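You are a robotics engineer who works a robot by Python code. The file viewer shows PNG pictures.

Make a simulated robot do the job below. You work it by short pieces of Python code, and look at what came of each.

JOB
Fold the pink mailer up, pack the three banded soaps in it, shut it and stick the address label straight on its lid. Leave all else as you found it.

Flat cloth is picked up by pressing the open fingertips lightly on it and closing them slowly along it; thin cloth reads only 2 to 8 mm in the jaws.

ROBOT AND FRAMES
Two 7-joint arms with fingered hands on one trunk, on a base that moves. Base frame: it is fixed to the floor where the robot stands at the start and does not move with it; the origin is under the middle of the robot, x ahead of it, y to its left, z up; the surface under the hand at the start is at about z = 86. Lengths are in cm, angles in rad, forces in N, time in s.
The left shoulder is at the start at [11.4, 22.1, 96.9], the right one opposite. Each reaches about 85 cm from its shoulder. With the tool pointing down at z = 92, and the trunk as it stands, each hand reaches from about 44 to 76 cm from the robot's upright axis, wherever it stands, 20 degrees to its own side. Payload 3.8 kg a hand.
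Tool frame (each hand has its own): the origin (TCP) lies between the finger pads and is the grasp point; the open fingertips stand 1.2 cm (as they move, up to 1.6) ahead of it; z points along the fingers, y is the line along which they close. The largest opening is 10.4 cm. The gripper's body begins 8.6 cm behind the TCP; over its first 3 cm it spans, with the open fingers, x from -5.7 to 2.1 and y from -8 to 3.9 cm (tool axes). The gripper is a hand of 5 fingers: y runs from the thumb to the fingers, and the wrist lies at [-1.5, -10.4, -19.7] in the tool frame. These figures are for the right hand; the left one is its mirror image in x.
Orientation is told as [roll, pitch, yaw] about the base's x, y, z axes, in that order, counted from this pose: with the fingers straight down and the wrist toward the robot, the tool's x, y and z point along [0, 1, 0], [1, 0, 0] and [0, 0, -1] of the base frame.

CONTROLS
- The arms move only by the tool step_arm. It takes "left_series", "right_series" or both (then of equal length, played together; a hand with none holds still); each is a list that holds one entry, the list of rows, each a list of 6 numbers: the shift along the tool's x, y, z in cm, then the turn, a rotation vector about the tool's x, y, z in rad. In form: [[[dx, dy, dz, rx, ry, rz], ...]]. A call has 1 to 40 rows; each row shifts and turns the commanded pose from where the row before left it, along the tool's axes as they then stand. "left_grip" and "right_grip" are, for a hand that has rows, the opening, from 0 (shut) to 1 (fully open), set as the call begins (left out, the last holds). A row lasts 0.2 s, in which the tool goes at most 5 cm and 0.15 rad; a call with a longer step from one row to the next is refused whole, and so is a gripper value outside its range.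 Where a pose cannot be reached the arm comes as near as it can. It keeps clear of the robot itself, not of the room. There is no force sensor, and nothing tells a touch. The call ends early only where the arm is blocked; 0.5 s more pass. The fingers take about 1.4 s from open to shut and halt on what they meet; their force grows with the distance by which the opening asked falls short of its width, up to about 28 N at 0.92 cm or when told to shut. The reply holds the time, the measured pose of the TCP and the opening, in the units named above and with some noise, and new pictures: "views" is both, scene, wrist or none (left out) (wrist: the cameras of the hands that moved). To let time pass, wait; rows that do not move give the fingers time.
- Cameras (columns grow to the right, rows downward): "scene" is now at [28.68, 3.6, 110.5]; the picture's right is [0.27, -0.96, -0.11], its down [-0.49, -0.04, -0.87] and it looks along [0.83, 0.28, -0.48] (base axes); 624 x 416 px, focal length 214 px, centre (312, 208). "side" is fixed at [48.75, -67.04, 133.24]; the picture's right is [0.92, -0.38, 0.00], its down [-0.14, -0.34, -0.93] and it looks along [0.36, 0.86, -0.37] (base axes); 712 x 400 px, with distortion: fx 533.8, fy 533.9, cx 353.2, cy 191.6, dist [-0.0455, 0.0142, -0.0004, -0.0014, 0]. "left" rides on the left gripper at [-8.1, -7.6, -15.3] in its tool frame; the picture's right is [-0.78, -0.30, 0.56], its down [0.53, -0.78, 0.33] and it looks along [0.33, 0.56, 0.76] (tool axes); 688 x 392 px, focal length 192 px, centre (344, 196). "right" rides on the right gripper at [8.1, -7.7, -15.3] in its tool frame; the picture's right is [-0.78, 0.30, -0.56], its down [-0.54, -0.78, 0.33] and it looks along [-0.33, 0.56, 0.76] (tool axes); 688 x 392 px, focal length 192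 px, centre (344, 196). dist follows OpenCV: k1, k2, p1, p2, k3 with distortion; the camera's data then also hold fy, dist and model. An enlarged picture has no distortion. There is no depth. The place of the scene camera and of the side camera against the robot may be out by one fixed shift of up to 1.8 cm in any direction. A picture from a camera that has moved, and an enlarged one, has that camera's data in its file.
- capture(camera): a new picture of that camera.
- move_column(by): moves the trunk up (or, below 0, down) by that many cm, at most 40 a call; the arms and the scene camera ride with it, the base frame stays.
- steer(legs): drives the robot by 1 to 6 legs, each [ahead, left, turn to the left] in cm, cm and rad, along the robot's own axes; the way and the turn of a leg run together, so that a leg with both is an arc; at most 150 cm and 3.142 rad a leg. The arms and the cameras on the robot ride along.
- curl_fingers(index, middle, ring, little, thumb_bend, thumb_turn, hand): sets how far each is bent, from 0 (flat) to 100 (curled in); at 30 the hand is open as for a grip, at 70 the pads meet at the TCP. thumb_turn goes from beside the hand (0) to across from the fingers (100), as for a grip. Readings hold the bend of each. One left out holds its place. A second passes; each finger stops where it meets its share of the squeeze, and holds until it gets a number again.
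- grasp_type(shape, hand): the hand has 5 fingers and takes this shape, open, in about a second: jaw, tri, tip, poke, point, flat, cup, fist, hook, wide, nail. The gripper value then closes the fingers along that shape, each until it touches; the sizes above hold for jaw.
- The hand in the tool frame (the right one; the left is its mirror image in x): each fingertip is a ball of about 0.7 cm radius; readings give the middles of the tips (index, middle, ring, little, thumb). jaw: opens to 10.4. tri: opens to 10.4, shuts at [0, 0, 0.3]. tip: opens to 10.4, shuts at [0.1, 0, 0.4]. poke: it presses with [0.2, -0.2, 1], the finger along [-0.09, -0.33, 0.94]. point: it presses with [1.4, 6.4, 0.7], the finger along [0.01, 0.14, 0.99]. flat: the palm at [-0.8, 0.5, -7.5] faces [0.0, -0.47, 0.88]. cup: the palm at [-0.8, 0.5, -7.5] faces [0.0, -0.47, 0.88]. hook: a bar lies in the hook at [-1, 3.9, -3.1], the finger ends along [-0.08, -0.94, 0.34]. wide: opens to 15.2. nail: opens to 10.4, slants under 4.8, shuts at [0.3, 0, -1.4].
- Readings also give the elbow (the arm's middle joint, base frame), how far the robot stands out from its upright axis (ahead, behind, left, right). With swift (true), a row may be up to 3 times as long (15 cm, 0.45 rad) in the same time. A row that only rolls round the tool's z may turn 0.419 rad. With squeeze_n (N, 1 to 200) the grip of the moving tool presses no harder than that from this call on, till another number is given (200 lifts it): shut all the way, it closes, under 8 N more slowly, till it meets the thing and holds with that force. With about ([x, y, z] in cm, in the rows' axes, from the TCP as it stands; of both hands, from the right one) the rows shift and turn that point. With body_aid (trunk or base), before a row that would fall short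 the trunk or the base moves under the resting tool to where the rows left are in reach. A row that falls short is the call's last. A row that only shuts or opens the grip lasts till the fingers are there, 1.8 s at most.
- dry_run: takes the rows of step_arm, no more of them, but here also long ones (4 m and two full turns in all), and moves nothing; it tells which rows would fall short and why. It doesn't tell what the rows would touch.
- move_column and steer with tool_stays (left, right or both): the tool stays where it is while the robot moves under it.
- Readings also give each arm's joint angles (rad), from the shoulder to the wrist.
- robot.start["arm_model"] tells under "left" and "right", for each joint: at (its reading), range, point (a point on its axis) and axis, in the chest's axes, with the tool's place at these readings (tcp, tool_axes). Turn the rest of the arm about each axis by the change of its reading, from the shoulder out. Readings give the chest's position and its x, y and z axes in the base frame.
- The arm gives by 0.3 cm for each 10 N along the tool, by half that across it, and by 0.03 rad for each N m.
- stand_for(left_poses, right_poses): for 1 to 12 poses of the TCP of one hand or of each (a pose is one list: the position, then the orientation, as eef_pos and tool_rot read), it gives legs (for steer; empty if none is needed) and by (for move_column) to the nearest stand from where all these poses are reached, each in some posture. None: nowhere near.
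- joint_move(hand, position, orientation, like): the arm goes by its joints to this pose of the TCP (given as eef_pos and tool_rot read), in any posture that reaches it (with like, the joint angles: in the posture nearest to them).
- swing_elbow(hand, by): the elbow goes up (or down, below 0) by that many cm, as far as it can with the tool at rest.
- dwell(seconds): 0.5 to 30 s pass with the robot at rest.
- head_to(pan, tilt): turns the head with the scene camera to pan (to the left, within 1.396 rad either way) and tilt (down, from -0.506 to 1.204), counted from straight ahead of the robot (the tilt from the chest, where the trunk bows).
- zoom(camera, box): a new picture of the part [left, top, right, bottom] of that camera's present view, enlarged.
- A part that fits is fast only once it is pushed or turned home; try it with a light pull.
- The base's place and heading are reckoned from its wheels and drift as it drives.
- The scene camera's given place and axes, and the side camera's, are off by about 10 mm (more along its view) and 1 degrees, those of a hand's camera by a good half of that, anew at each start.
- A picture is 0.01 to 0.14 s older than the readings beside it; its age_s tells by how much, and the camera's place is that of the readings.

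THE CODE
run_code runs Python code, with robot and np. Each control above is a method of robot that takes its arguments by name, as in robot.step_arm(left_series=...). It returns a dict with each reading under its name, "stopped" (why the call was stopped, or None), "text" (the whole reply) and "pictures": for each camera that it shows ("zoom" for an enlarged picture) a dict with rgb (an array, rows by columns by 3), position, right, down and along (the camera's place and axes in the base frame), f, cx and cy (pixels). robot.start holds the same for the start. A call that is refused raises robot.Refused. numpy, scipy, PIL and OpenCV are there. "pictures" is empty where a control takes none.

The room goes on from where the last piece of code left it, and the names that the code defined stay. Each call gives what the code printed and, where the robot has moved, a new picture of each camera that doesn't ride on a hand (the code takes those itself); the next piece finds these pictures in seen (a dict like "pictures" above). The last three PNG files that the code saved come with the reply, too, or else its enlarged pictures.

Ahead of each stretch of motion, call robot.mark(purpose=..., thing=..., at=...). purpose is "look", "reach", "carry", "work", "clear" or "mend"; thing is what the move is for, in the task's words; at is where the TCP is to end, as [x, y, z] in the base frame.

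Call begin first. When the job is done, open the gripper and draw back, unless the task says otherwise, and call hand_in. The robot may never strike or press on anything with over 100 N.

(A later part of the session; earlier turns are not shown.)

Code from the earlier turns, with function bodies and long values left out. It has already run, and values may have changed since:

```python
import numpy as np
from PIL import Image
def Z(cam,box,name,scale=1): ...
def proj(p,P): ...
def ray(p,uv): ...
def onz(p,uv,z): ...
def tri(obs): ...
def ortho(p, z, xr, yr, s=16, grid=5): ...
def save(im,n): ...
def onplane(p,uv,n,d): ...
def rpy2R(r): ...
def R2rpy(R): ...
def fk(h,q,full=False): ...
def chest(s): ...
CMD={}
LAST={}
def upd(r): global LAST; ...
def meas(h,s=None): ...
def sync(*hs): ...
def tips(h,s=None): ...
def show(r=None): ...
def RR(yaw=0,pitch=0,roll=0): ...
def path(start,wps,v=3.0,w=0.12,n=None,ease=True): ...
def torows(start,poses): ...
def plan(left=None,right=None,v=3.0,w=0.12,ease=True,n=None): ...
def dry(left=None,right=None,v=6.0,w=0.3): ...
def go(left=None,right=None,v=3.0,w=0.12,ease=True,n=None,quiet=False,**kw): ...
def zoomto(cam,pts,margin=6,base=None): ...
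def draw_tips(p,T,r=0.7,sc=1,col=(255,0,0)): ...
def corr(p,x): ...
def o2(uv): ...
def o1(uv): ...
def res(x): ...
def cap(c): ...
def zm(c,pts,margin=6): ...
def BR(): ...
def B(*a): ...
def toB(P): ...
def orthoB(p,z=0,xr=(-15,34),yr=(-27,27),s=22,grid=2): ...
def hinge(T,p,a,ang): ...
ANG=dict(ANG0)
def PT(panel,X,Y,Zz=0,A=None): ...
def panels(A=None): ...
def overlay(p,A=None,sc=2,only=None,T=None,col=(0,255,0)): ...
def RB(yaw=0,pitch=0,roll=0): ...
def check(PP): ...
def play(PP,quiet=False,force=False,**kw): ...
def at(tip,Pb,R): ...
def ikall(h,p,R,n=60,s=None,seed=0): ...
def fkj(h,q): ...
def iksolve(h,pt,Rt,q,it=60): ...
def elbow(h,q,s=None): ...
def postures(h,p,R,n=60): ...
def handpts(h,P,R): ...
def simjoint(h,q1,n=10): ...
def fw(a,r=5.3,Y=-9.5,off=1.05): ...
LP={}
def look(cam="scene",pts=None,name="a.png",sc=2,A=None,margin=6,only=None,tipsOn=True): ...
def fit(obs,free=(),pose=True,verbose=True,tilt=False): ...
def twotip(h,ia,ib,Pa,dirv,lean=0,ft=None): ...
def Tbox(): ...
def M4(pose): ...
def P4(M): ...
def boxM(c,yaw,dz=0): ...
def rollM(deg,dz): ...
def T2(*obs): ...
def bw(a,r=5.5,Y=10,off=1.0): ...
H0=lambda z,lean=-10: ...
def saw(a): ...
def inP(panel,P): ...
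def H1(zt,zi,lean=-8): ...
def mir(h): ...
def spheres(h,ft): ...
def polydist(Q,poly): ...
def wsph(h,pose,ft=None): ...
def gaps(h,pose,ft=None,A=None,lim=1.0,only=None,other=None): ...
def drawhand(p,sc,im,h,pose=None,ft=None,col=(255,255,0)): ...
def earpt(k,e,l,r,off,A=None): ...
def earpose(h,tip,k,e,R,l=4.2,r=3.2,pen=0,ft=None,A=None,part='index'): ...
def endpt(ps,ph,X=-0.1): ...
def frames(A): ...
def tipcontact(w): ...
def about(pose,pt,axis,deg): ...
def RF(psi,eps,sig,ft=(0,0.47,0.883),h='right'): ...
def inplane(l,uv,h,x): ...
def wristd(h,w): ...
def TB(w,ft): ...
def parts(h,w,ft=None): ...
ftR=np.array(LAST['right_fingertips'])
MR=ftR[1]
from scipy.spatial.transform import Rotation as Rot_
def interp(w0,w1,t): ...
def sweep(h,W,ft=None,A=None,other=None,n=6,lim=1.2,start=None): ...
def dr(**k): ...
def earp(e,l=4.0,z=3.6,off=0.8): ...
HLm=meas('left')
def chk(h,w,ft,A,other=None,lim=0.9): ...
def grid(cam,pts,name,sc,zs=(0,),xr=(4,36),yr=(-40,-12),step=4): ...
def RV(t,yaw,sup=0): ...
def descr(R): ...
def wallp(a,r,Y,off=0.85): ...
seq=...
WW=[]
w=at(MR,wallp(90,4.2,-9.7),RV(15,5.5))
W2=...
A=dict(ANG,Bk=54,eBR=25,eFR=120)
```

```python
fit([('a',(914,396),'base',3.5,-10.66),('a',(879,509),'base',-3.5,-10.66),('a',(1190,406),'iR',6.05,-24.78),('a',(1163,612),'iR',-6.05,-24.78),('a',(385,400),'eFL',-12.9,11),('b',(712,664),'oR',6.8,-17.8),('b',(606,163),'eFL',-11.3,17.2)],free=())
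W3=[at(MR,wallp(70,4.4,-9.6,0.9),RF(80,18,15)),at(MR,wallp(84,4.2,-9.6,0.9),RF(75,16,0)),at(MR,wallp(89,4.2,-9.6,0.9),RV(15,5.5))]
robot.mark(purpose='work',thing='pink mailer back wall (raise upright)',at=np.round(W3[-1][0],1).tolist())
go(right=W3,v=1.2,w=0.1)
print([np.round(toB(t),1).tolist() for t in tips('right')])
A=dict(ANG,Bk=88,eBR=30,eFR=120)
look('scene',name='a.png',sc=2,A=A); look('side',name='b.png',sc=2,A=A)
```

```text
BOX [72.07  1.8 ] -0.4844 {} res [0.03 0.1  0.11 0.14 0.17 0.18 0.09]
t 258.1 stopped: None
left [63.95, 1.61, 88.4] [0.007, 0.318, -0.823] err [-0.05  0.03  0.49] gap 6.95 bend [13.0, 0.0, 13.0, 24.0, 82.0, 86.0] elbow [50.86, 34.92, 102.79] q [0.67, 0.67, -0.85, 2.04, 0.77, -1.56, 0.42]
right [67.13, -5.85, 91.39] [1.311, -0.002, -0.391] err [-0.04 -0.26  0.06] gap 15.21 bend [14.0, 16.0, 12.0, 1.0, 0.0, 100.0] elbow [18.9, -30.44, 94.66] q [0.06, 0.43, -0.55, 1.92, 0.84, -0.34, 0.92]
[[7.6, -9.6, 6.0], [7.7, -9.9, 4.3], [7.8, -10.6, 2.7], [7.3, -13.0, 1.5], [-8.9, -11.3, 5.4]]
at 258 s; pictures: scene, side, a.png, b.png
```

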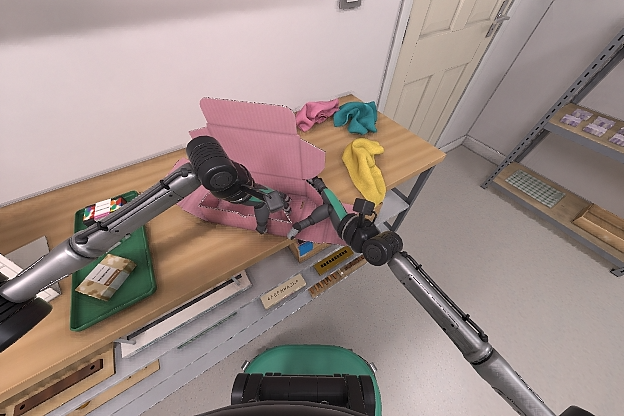

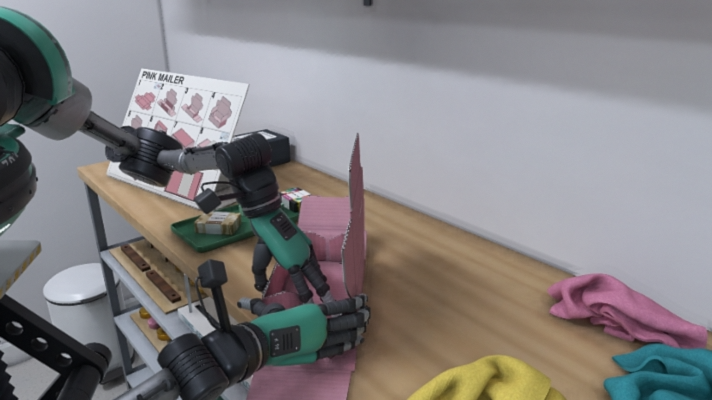

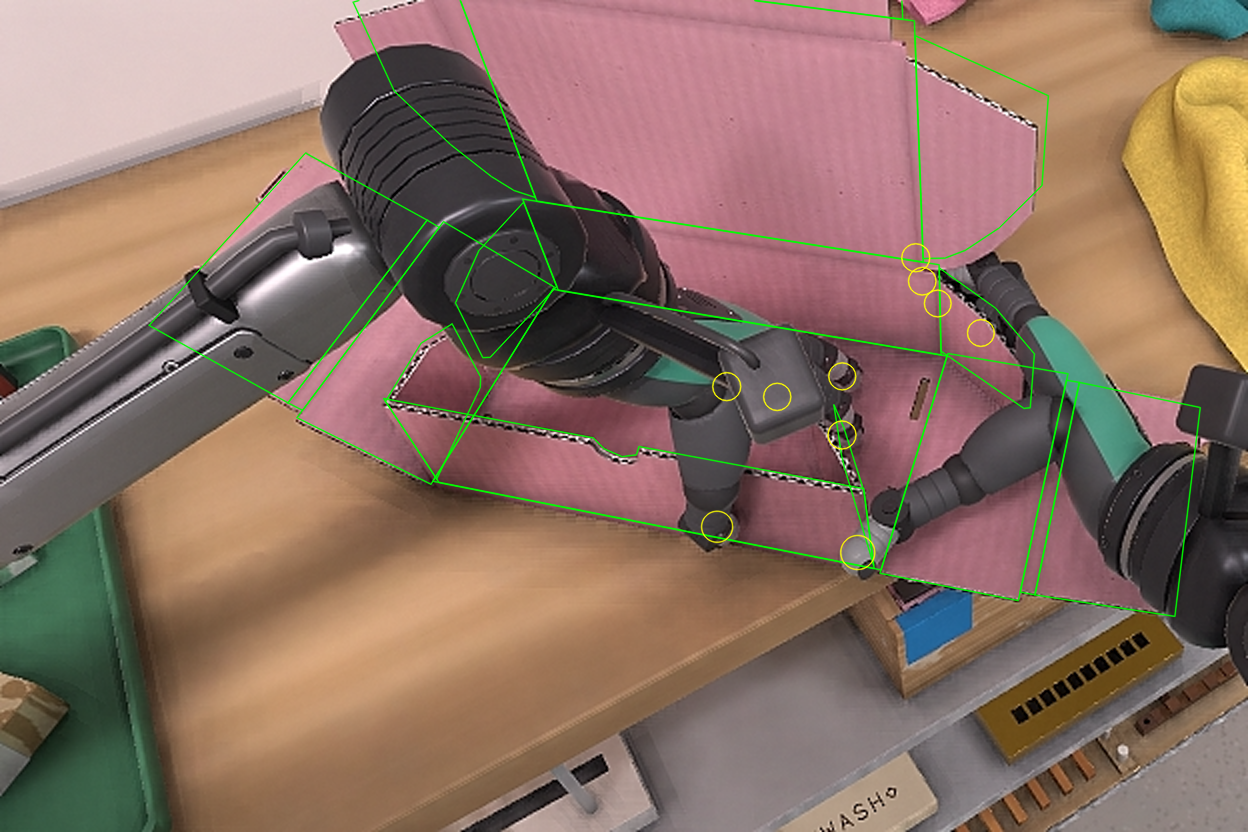

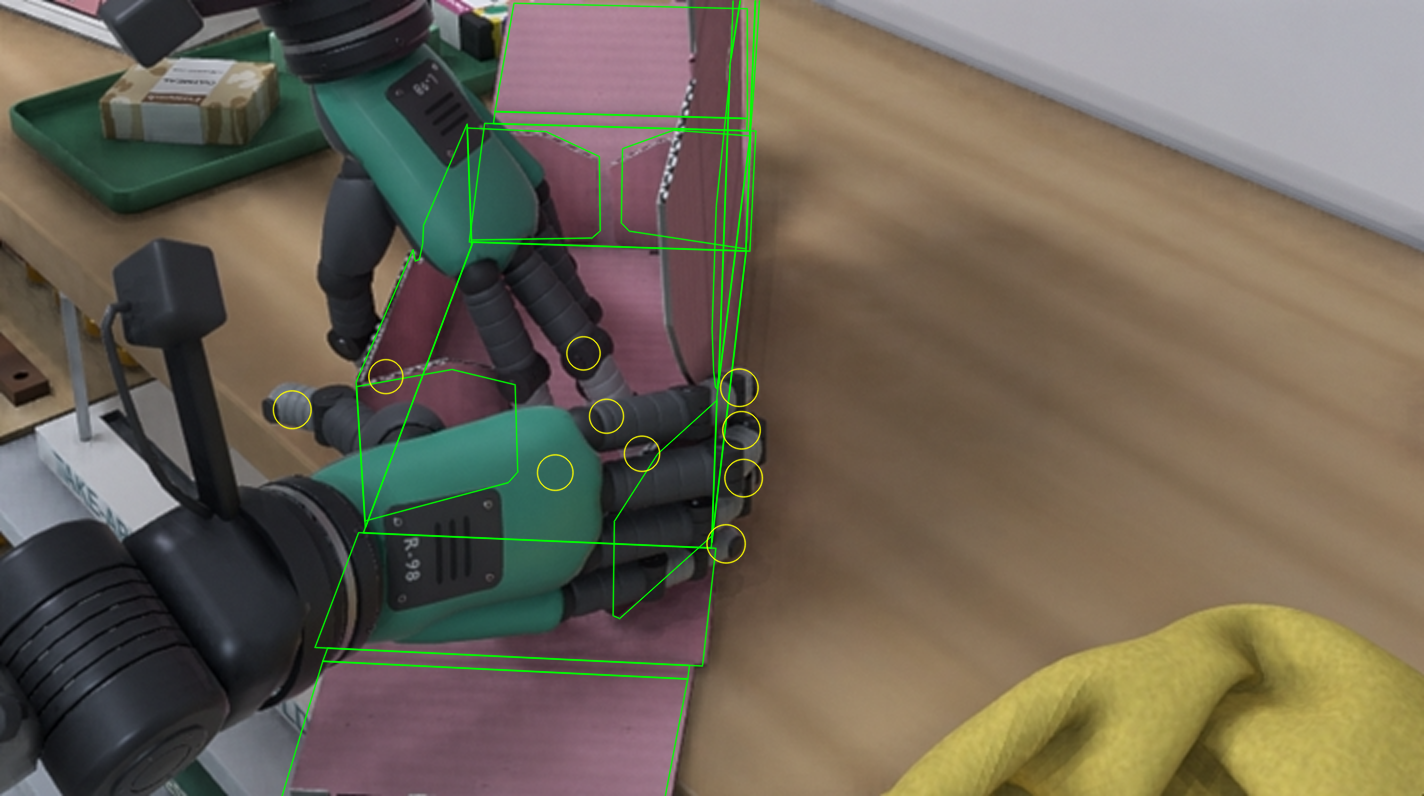

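```python
fit([('a',(919,398),'base',3.5,-10.66),('a',(1196,408),'iR',6.05,-24.78),('a',(388,402),'eFL',-12.9,11),('a',(860,490),'eFR',-12.9,-11),('a',(940,268),'eBR',12.9,-11),('b',(600,156),'eFL',-11.3,17.2),('b',(610,160),'eBL',11.3,17.2),
     ('a',(1037,127),'wR',23.4,-15.75),('a',(335,23),'wL',23.4,15.75),('a',(905,42),'lid',26,-10.2),('b',(660,202),'wR',23.4,-15.75),('a',(1020,398),'eBR',7.3,-17.2)],free=('F','Bk','lid','wR','eBR','eBL'),pose=False)
look('right',name='c.png',sc=2)
look('scene',pts=[B(-10,-16,0),B(9,-6,8),B(-10,-6,8),B(9,-16,0)],name='a.png',sc=2)
look('left',name='d.png',sc=2)
```

```text
BOX [72.07  1.8 ] -0.4844 {'F': 91.1, 'Bk': 88.4, 'lid': 6.8, 'wR': 5.7, 'eBR': 30.7, 'eBL': 92.1} res [0.06 0.2  0.14 0.15 0.07 0.04 0.3  0.1  0.18 0.14 0.14 0.68]
at 258 s; pictures: c.png, a.png, d.png
```

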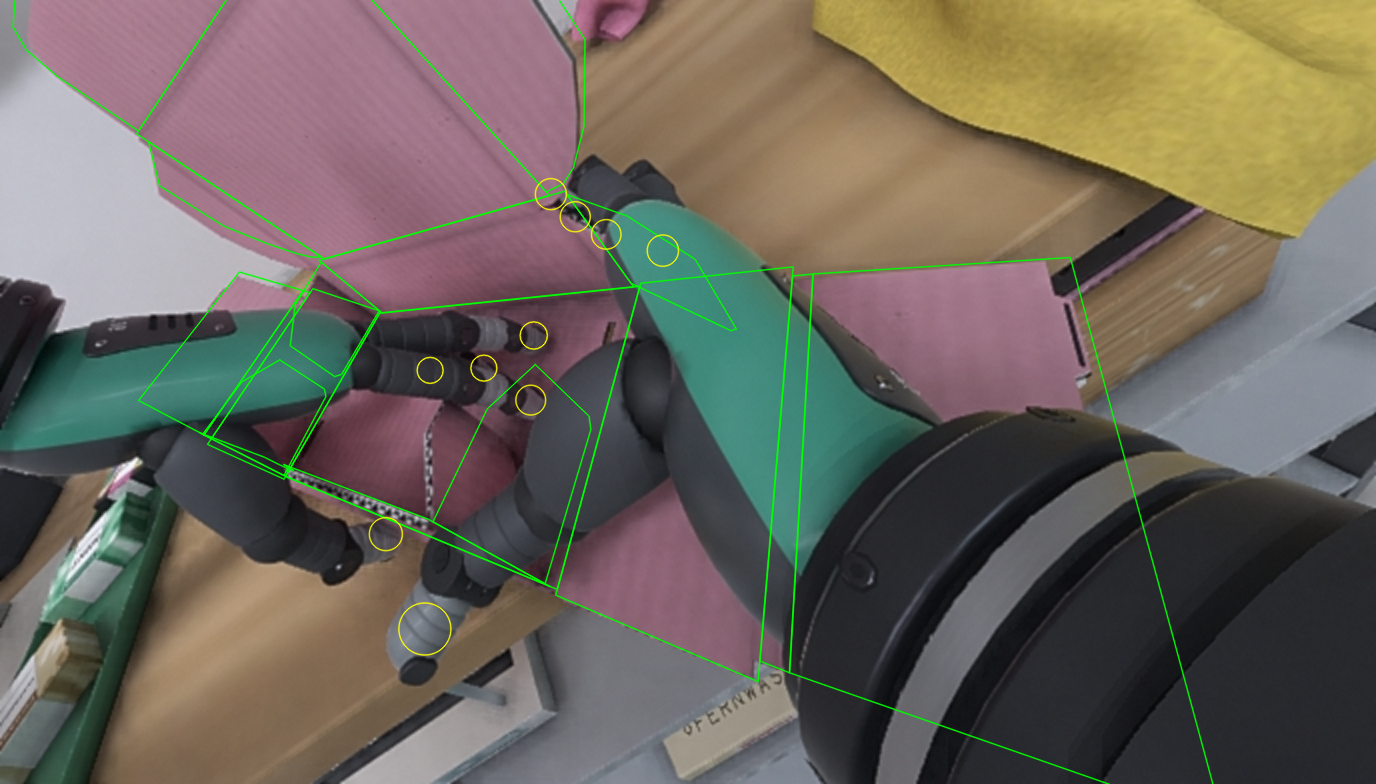

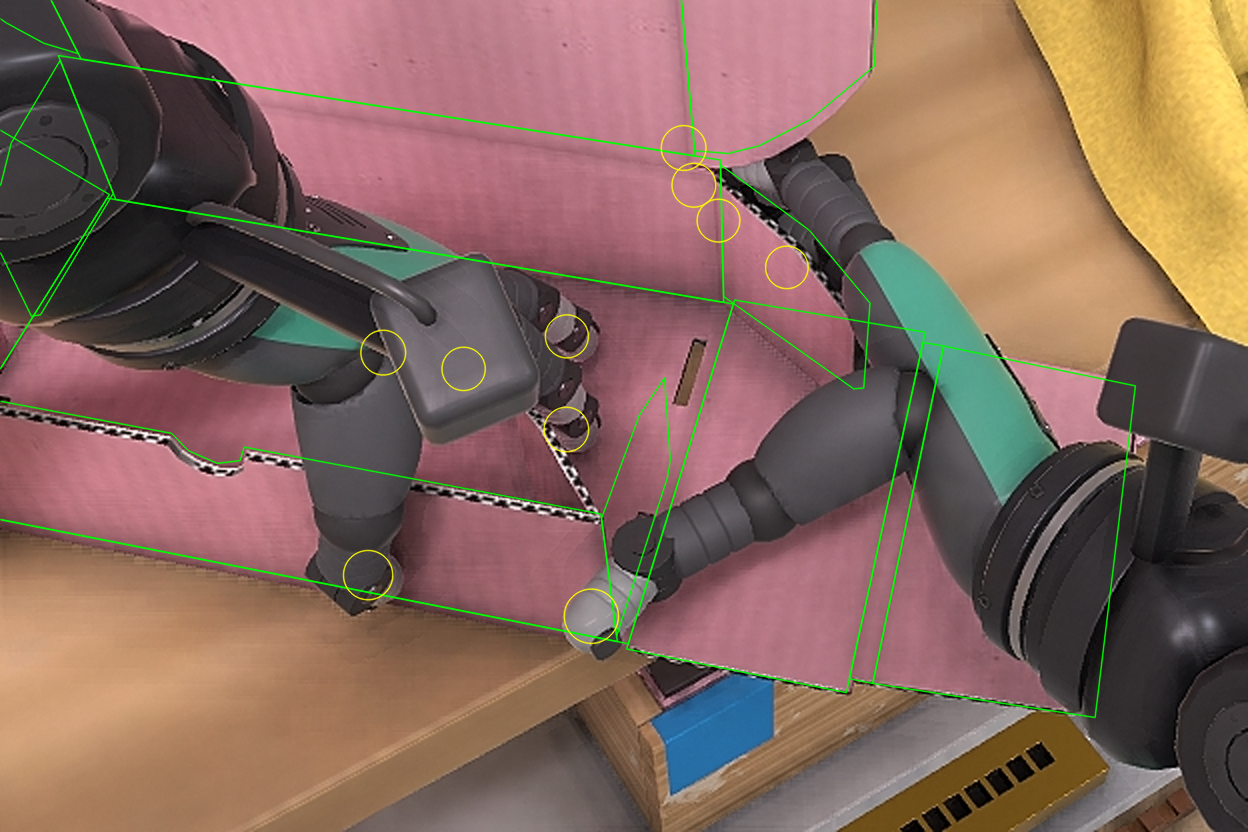

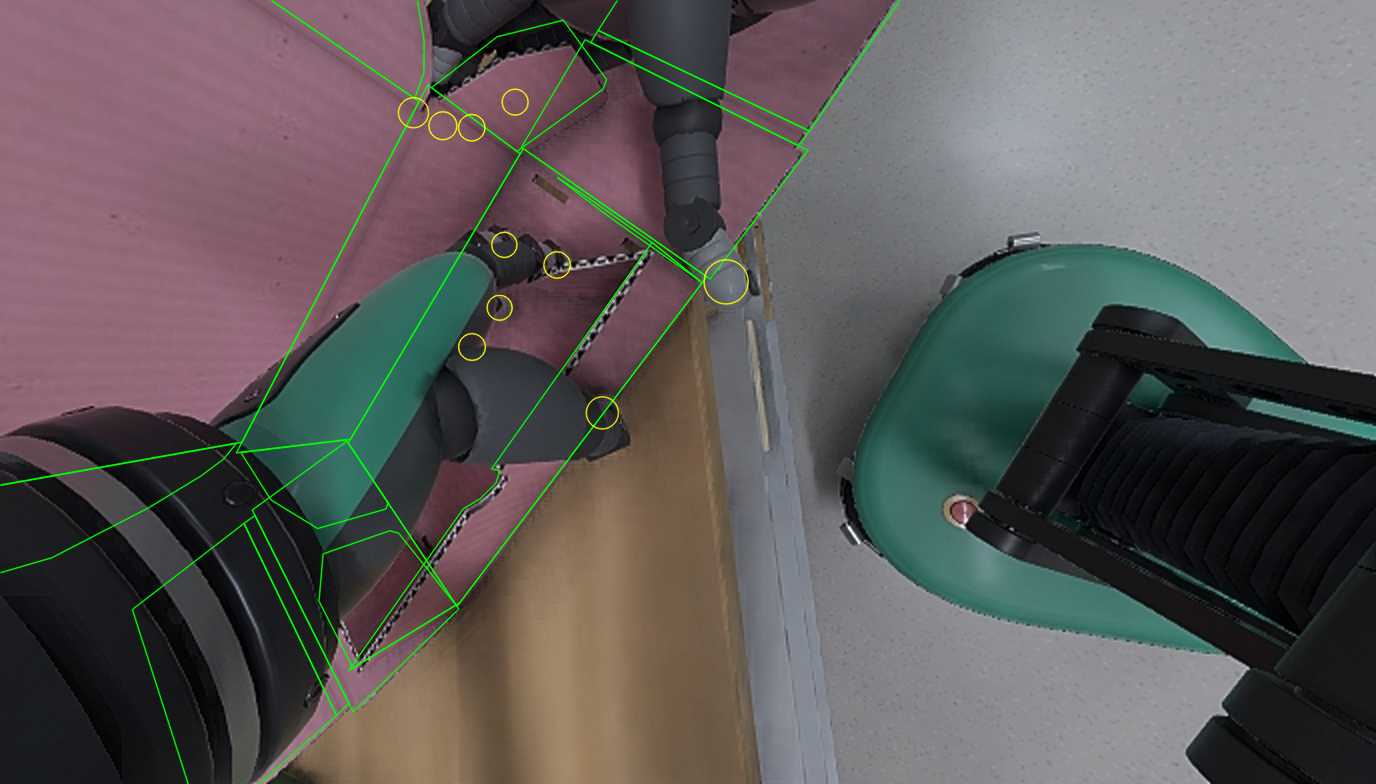

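```python
VP=at(MR,(7.55,-10.3,4.0),RV(14,5.5))
robot.mark(purpose='work',thing='pink mailer long walls (hold upright with the right hand)',at=np.round(VP[0],1).tolist())
go(right=[VP],v=0.6,quiet=True)
r=robot.curl_fingers(hand='right',thumb_bend=30); upd(r); show()
print([np.round(toB(t),1).tolist() for t in tips('right')],LAST['right_fingertips'])
look('right',name='c.png',sc=2)
look('scene',pts=[B(-10,-16,0),B(9,-6,8),B(-10,-6,8),B(9,-16,0)],name='a.png',sc=2)
look('left',name='d.png',sc=2)
```

```text
t 260.4 stopped: None
left [63.92, 1.63, 88.4] [0.01, 0.319, -0.823] err [-0.08  0.05  0.49] gap 6.93 bend [13.0, 0.0, 13.0, 24.0, 82.0, 86.0] elbow [50.86, 34.92, 102.79] q [0.67, 0.67, -0.85, 2.04, 0.78, -1.56, 0.42]
right [66.62, -6.2, 91.26] [1.325, 0.006, -0.38] err [-0.18  0.01  0.09] gap 13.02 bend [12.0, 15.0, 12.0, 7.0, 0.0, 100.0] elbow [18.81, -31.42, 95.41] q [0.07, 0.48, -0.56, 1.92, 0.91, -0.31, 0.91]
[[7.4, -10.2, 5.8], [7.5, -10.3, 4.1], [7.5, -11.0, 2.4], [6.4, -13.0, 1.3], [-6.8, -11.0, 2.9]] [[0.67, 8.35, -1.67], [-1.07, 8.49, -1.35], [-2.84, 8.42, -1.66], [-4.35, 7.16, -3.16], [-2.12, -5.86, -0.32]]
at 260 s; pictures: scene, side, c.png, a.png, d.png
```

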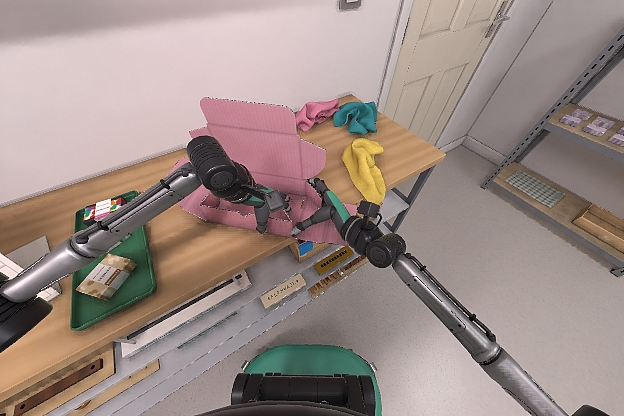

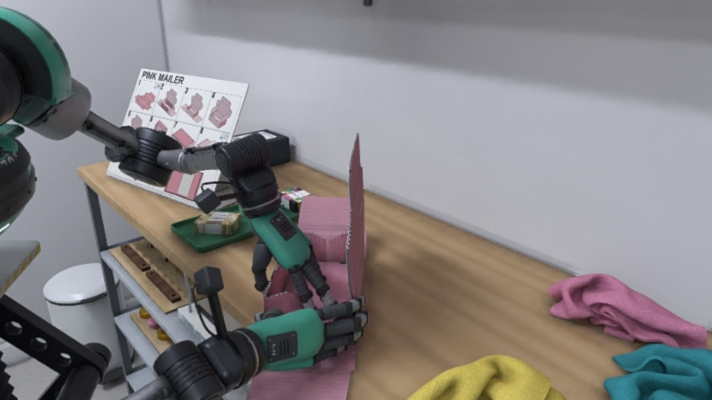

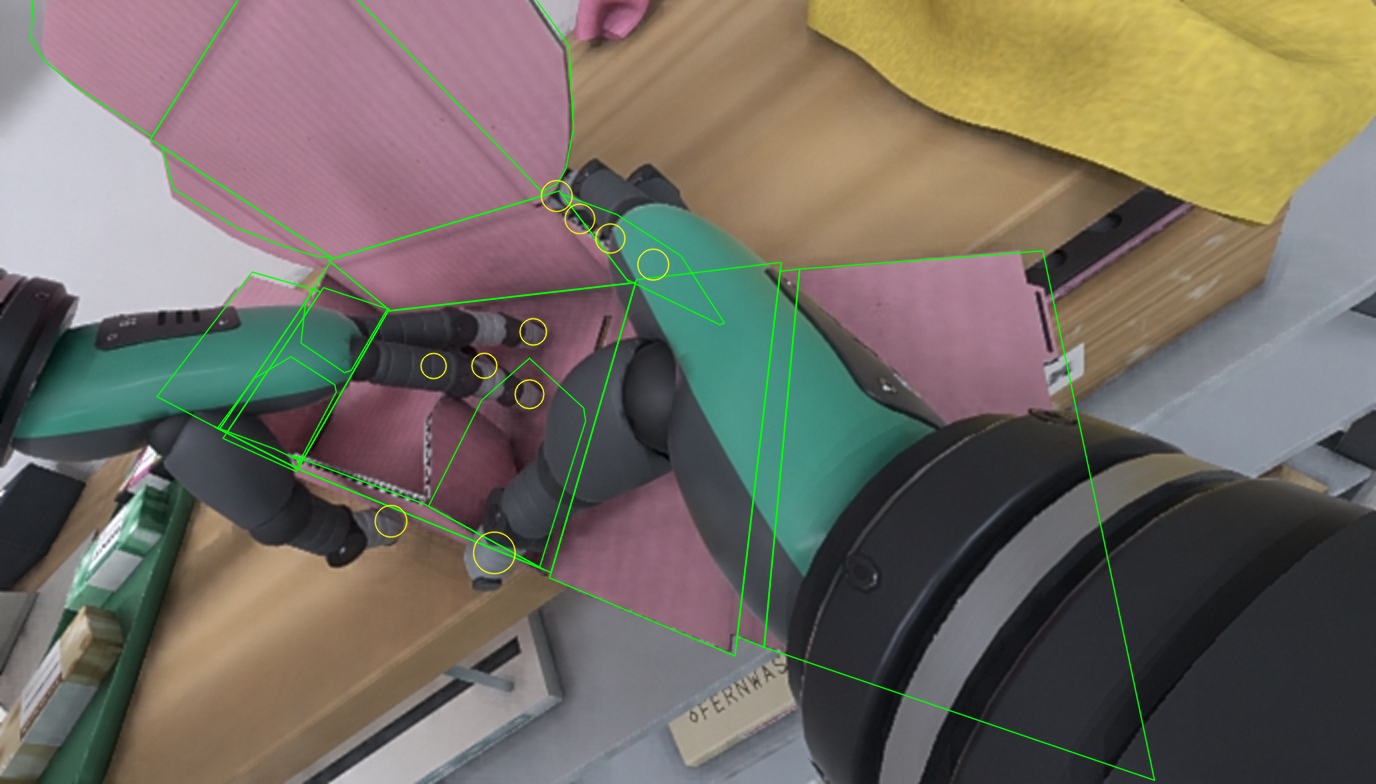

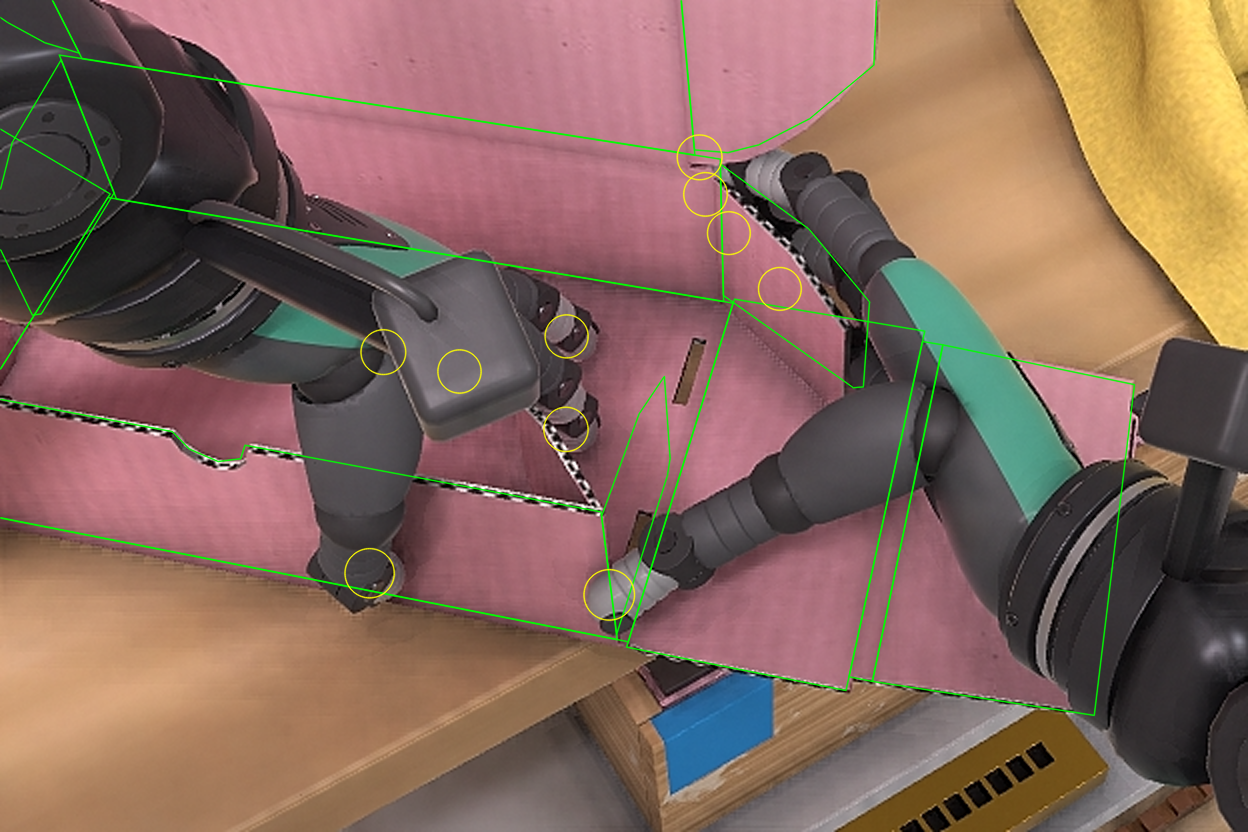

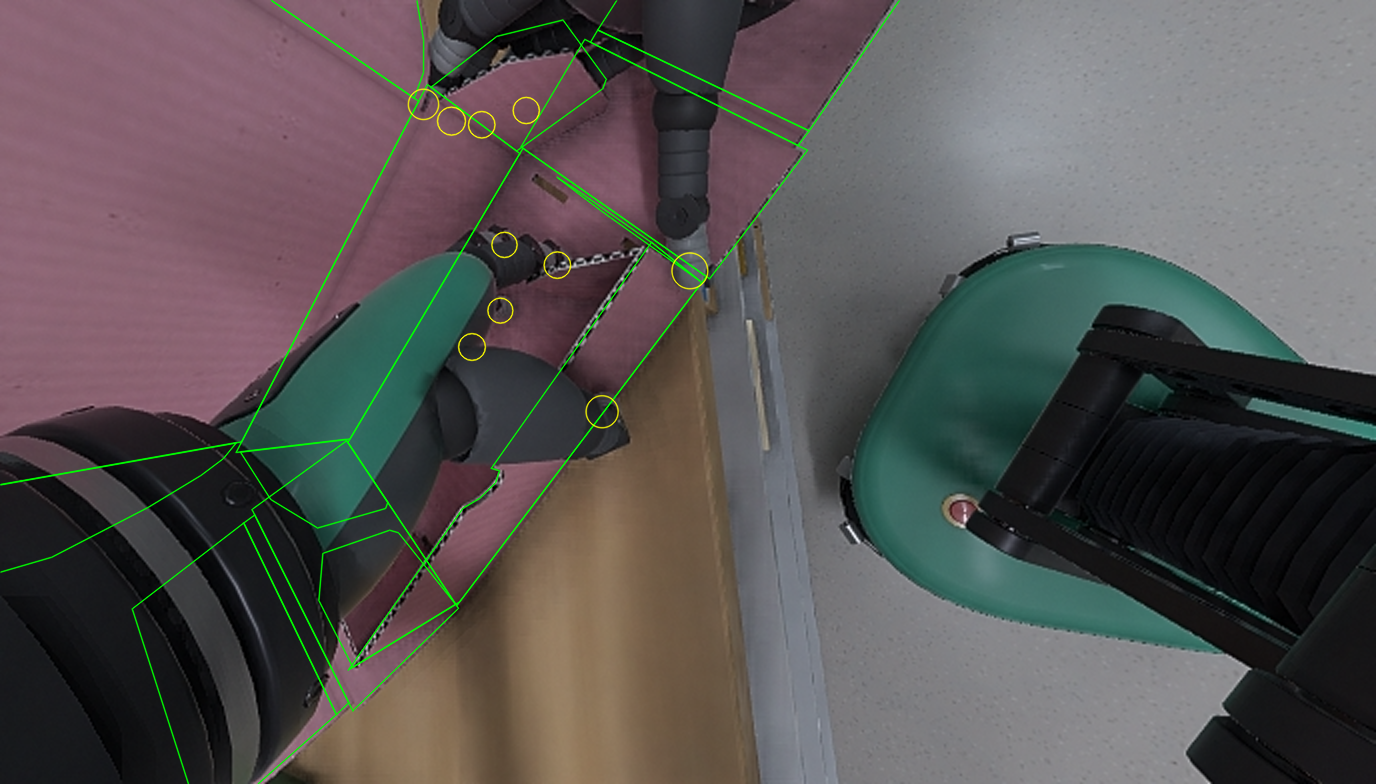

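```python
pts=[B(-9,-14,0),B(-4,-8,7),B(-9,-8,7),B(-4,-14,0)]
for cam,nm in [('scene','a.png'),('left','d.png'),('right','c.png')]:
    p=zm(cam,pts); im=Image.fromarray(p['rgb']).resize((p['rgb'].shape[1]*2,p['rgb'].shape[0]*2),Image.LANCZOS); im.save(nm); LP[nm[0]]=(p,2)
    print(cam,np.round(toB(np.array(p['position'])),1), [np.round(np.array(proj(p,B(*q))).ravel()[:2]*2) for q in [(-6.62,-11,0),(-6.5,-11,6.28),(-6.8,-11,2.9)]])
```

```text
scene [-30.3 -20.9  44.5] [array([657., 555.]), array([627., 318.]), array([639., 465.])]
left [-12.6 -10.7  19.4] [array([827., 395.]), array([635., 241.]), array([772., 350.])]
right [ -7.4 -23.7  16.7] [array([860., 447.]), array([566., 286.]), array([732., 399.])]
at 260 s; pictures: a.png, d.png, c.png
```

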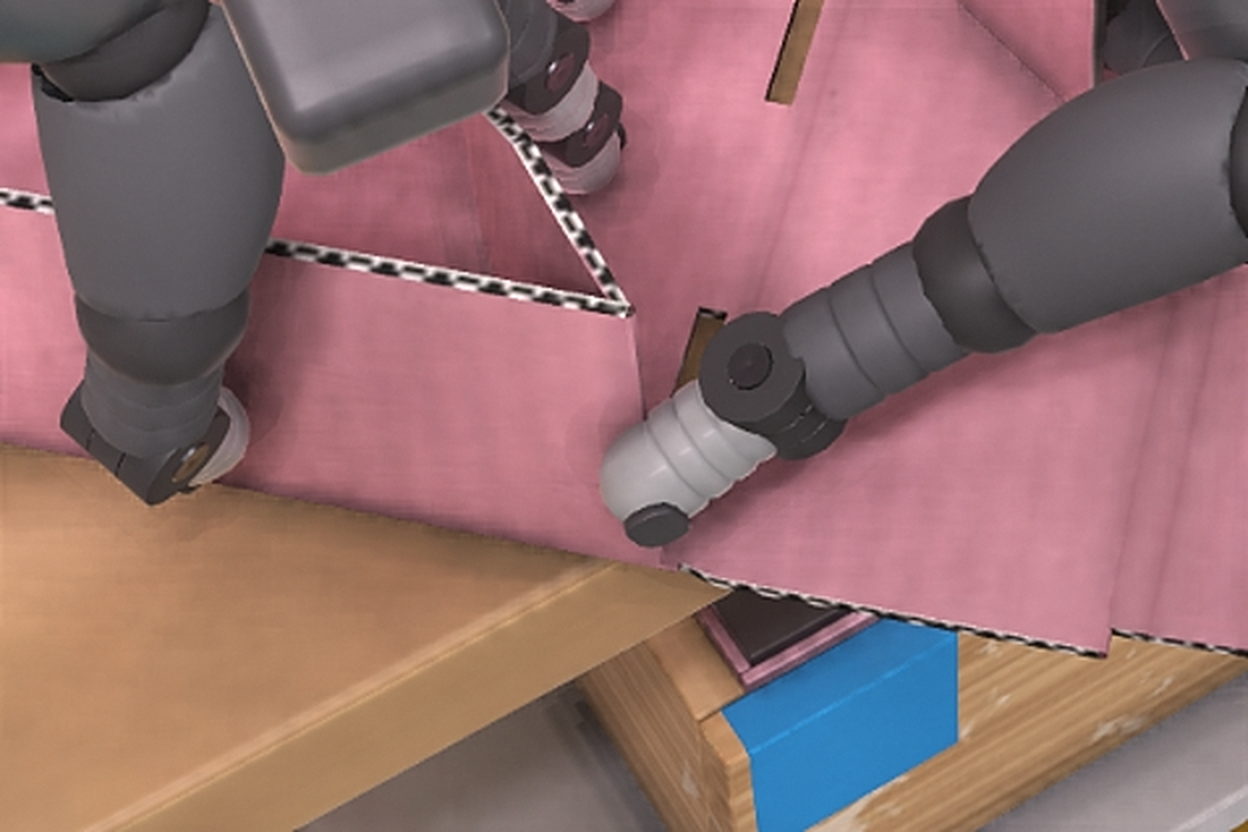

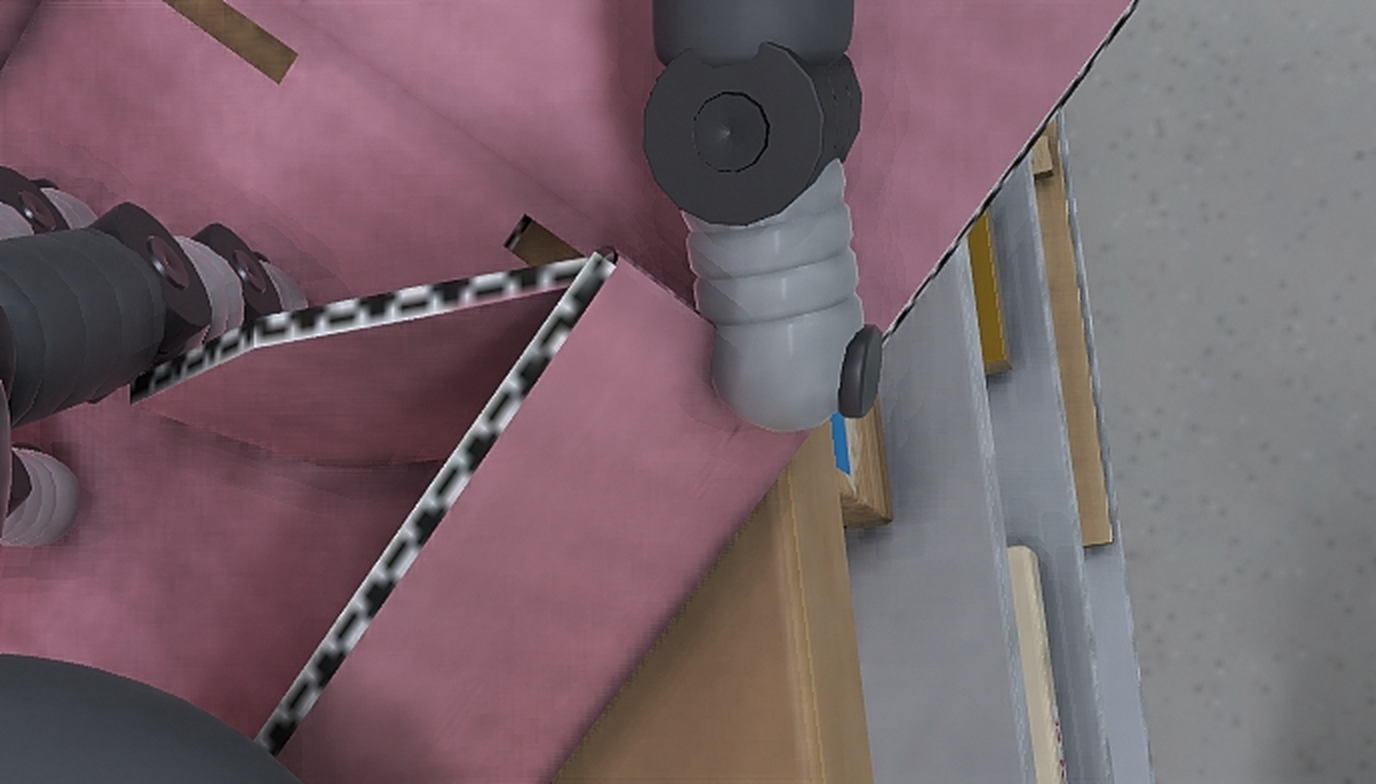

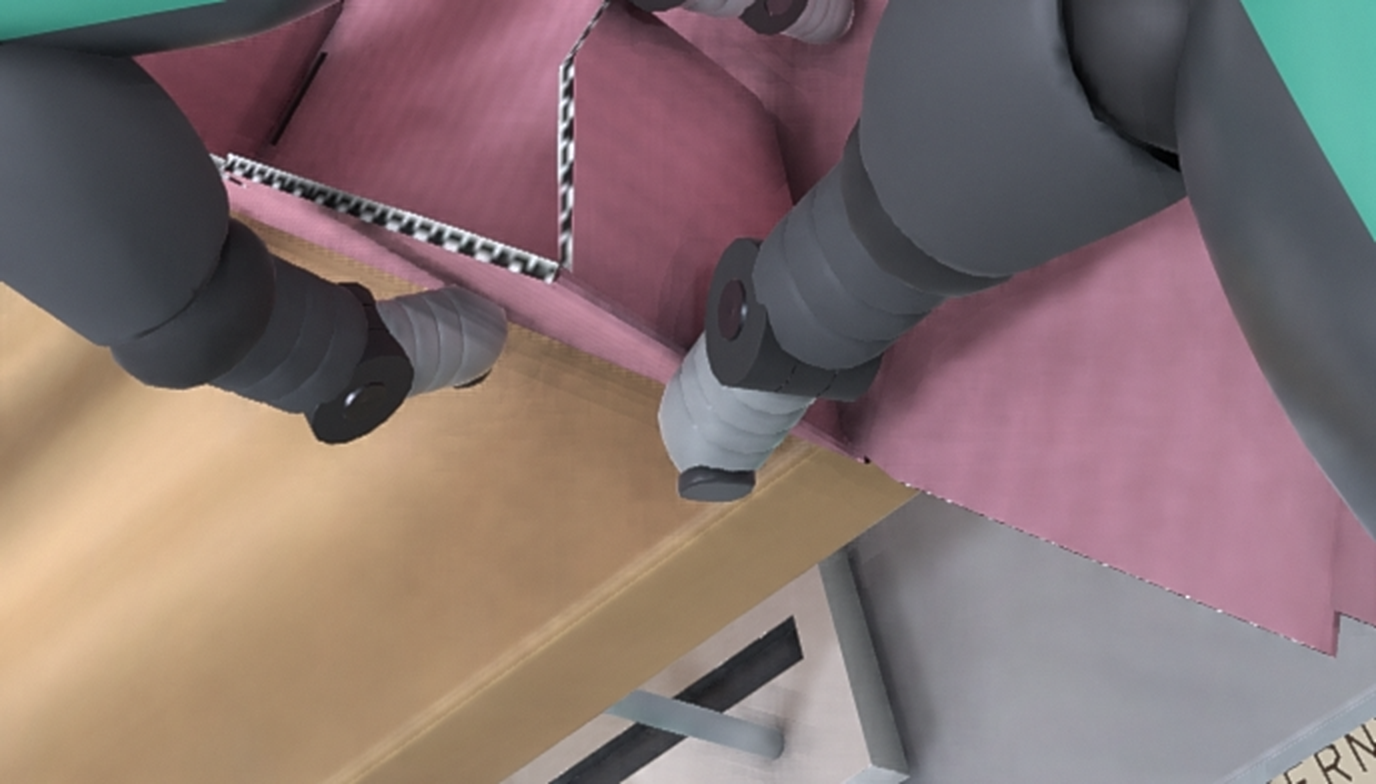

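```python
print(LAST['left_shape'],LAST['right_shape'])
robot.mark(purpose='clear',thing='pink mailer floor and front wall (left hand lets go)',at=np.round(CMD['left'][0]+[0,0,3],1).tolist())
r=robot.curl_fingers(hand='left',thumb_bend=35); upd(r); show()
print([np.round(toB(t),1).tolist() for t in tips('right')])
go(left=[(CMD['left'][0]+np.array([0,0,2.5]),CMD['left'][1])],v=0.8)
print([np.round(toB(t),1).tolist() for t in tips('right')]);print([np.round(toB(t),1).tolist() for t in tips('left')])
look('right',name='c.png',sc=2)
look('scene',name='a.png',sc=2); look('side',name='b.png',sc=2)
```

```text
fingers fingers
t 261.7 stopped: None
left [63.98, 1.39, 88.48] [0.005, 0.315, -0.831] err [-0.02 -0.19  0.57] gap 13.21 bend [12.0, 1.0, 14.0, 27.0, 21.0, 93.0] elbow [50.47, 34.91, 102.8] q [0.67, 0.67, -0.85, 2.04, 0.78, -1.56, 0.41]
right [66.71, -6.31, 91.13] [1.324, -0.002, -0.389] err [-0.09 -0.1  -0.04] gap 11.21 bend [16.0, 16.0, 12.0, 7.0, 0.0, 100.0] elbow [18.62, -31.23, 95.11] q [0.06, 0.47, -0.56, 1.91, 0.9, -0.3, 0.9]
[[7.1, -10.0, 5.6], [7.4, -10.4, 4.0], [7.6, -11.2, 2.4], [6.6, -13.1, 1.3], [-5.1, -10.7, 2.4]]
t 264.1 stopped: None
left [63.85, 1.89, 90.46] [0.0, 0.35, -0.822] err [-0.15  0.31  0.05] gap 12.91 bend [12.0, 0.0, 14.0, 27.0, 32.0, 93.0] elbow [51.39, 34.73, 103.42] q [0.71, 0.66, -0.83, 2.05, 0.83, -1.64, 0.43]
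right [66.9, -6.39, 91.03] [1.326, -0.001, -0.391] err [ 0.1  -0.18 -0.14] gap 9.98 bend [18.0, 16.0, 12.0, 7.0, 33.0, 100.0] elbow [18.77, -31.4, 95.25] q [0.06, 0.47, -0.56, 1.91, 0.89, -0.3, 0.9]
[[7.2, -9.8, 5.4], [7.6, -10.4, 3.9], [7.8, -11.2, 2.3], [6.8, -13.1, 1.2], [-3.8, -10.4, 1.9]]
[[0.0, -7.2, 2.1], [3.1, -6.4, 2.2], [1.1, -3.6, 2.2], [0.3, -1.4, 3.9], [-13.3, -3.1, 6.1]]
at 264 s; pictures: scene, side, c.png, a.png, b.png
```

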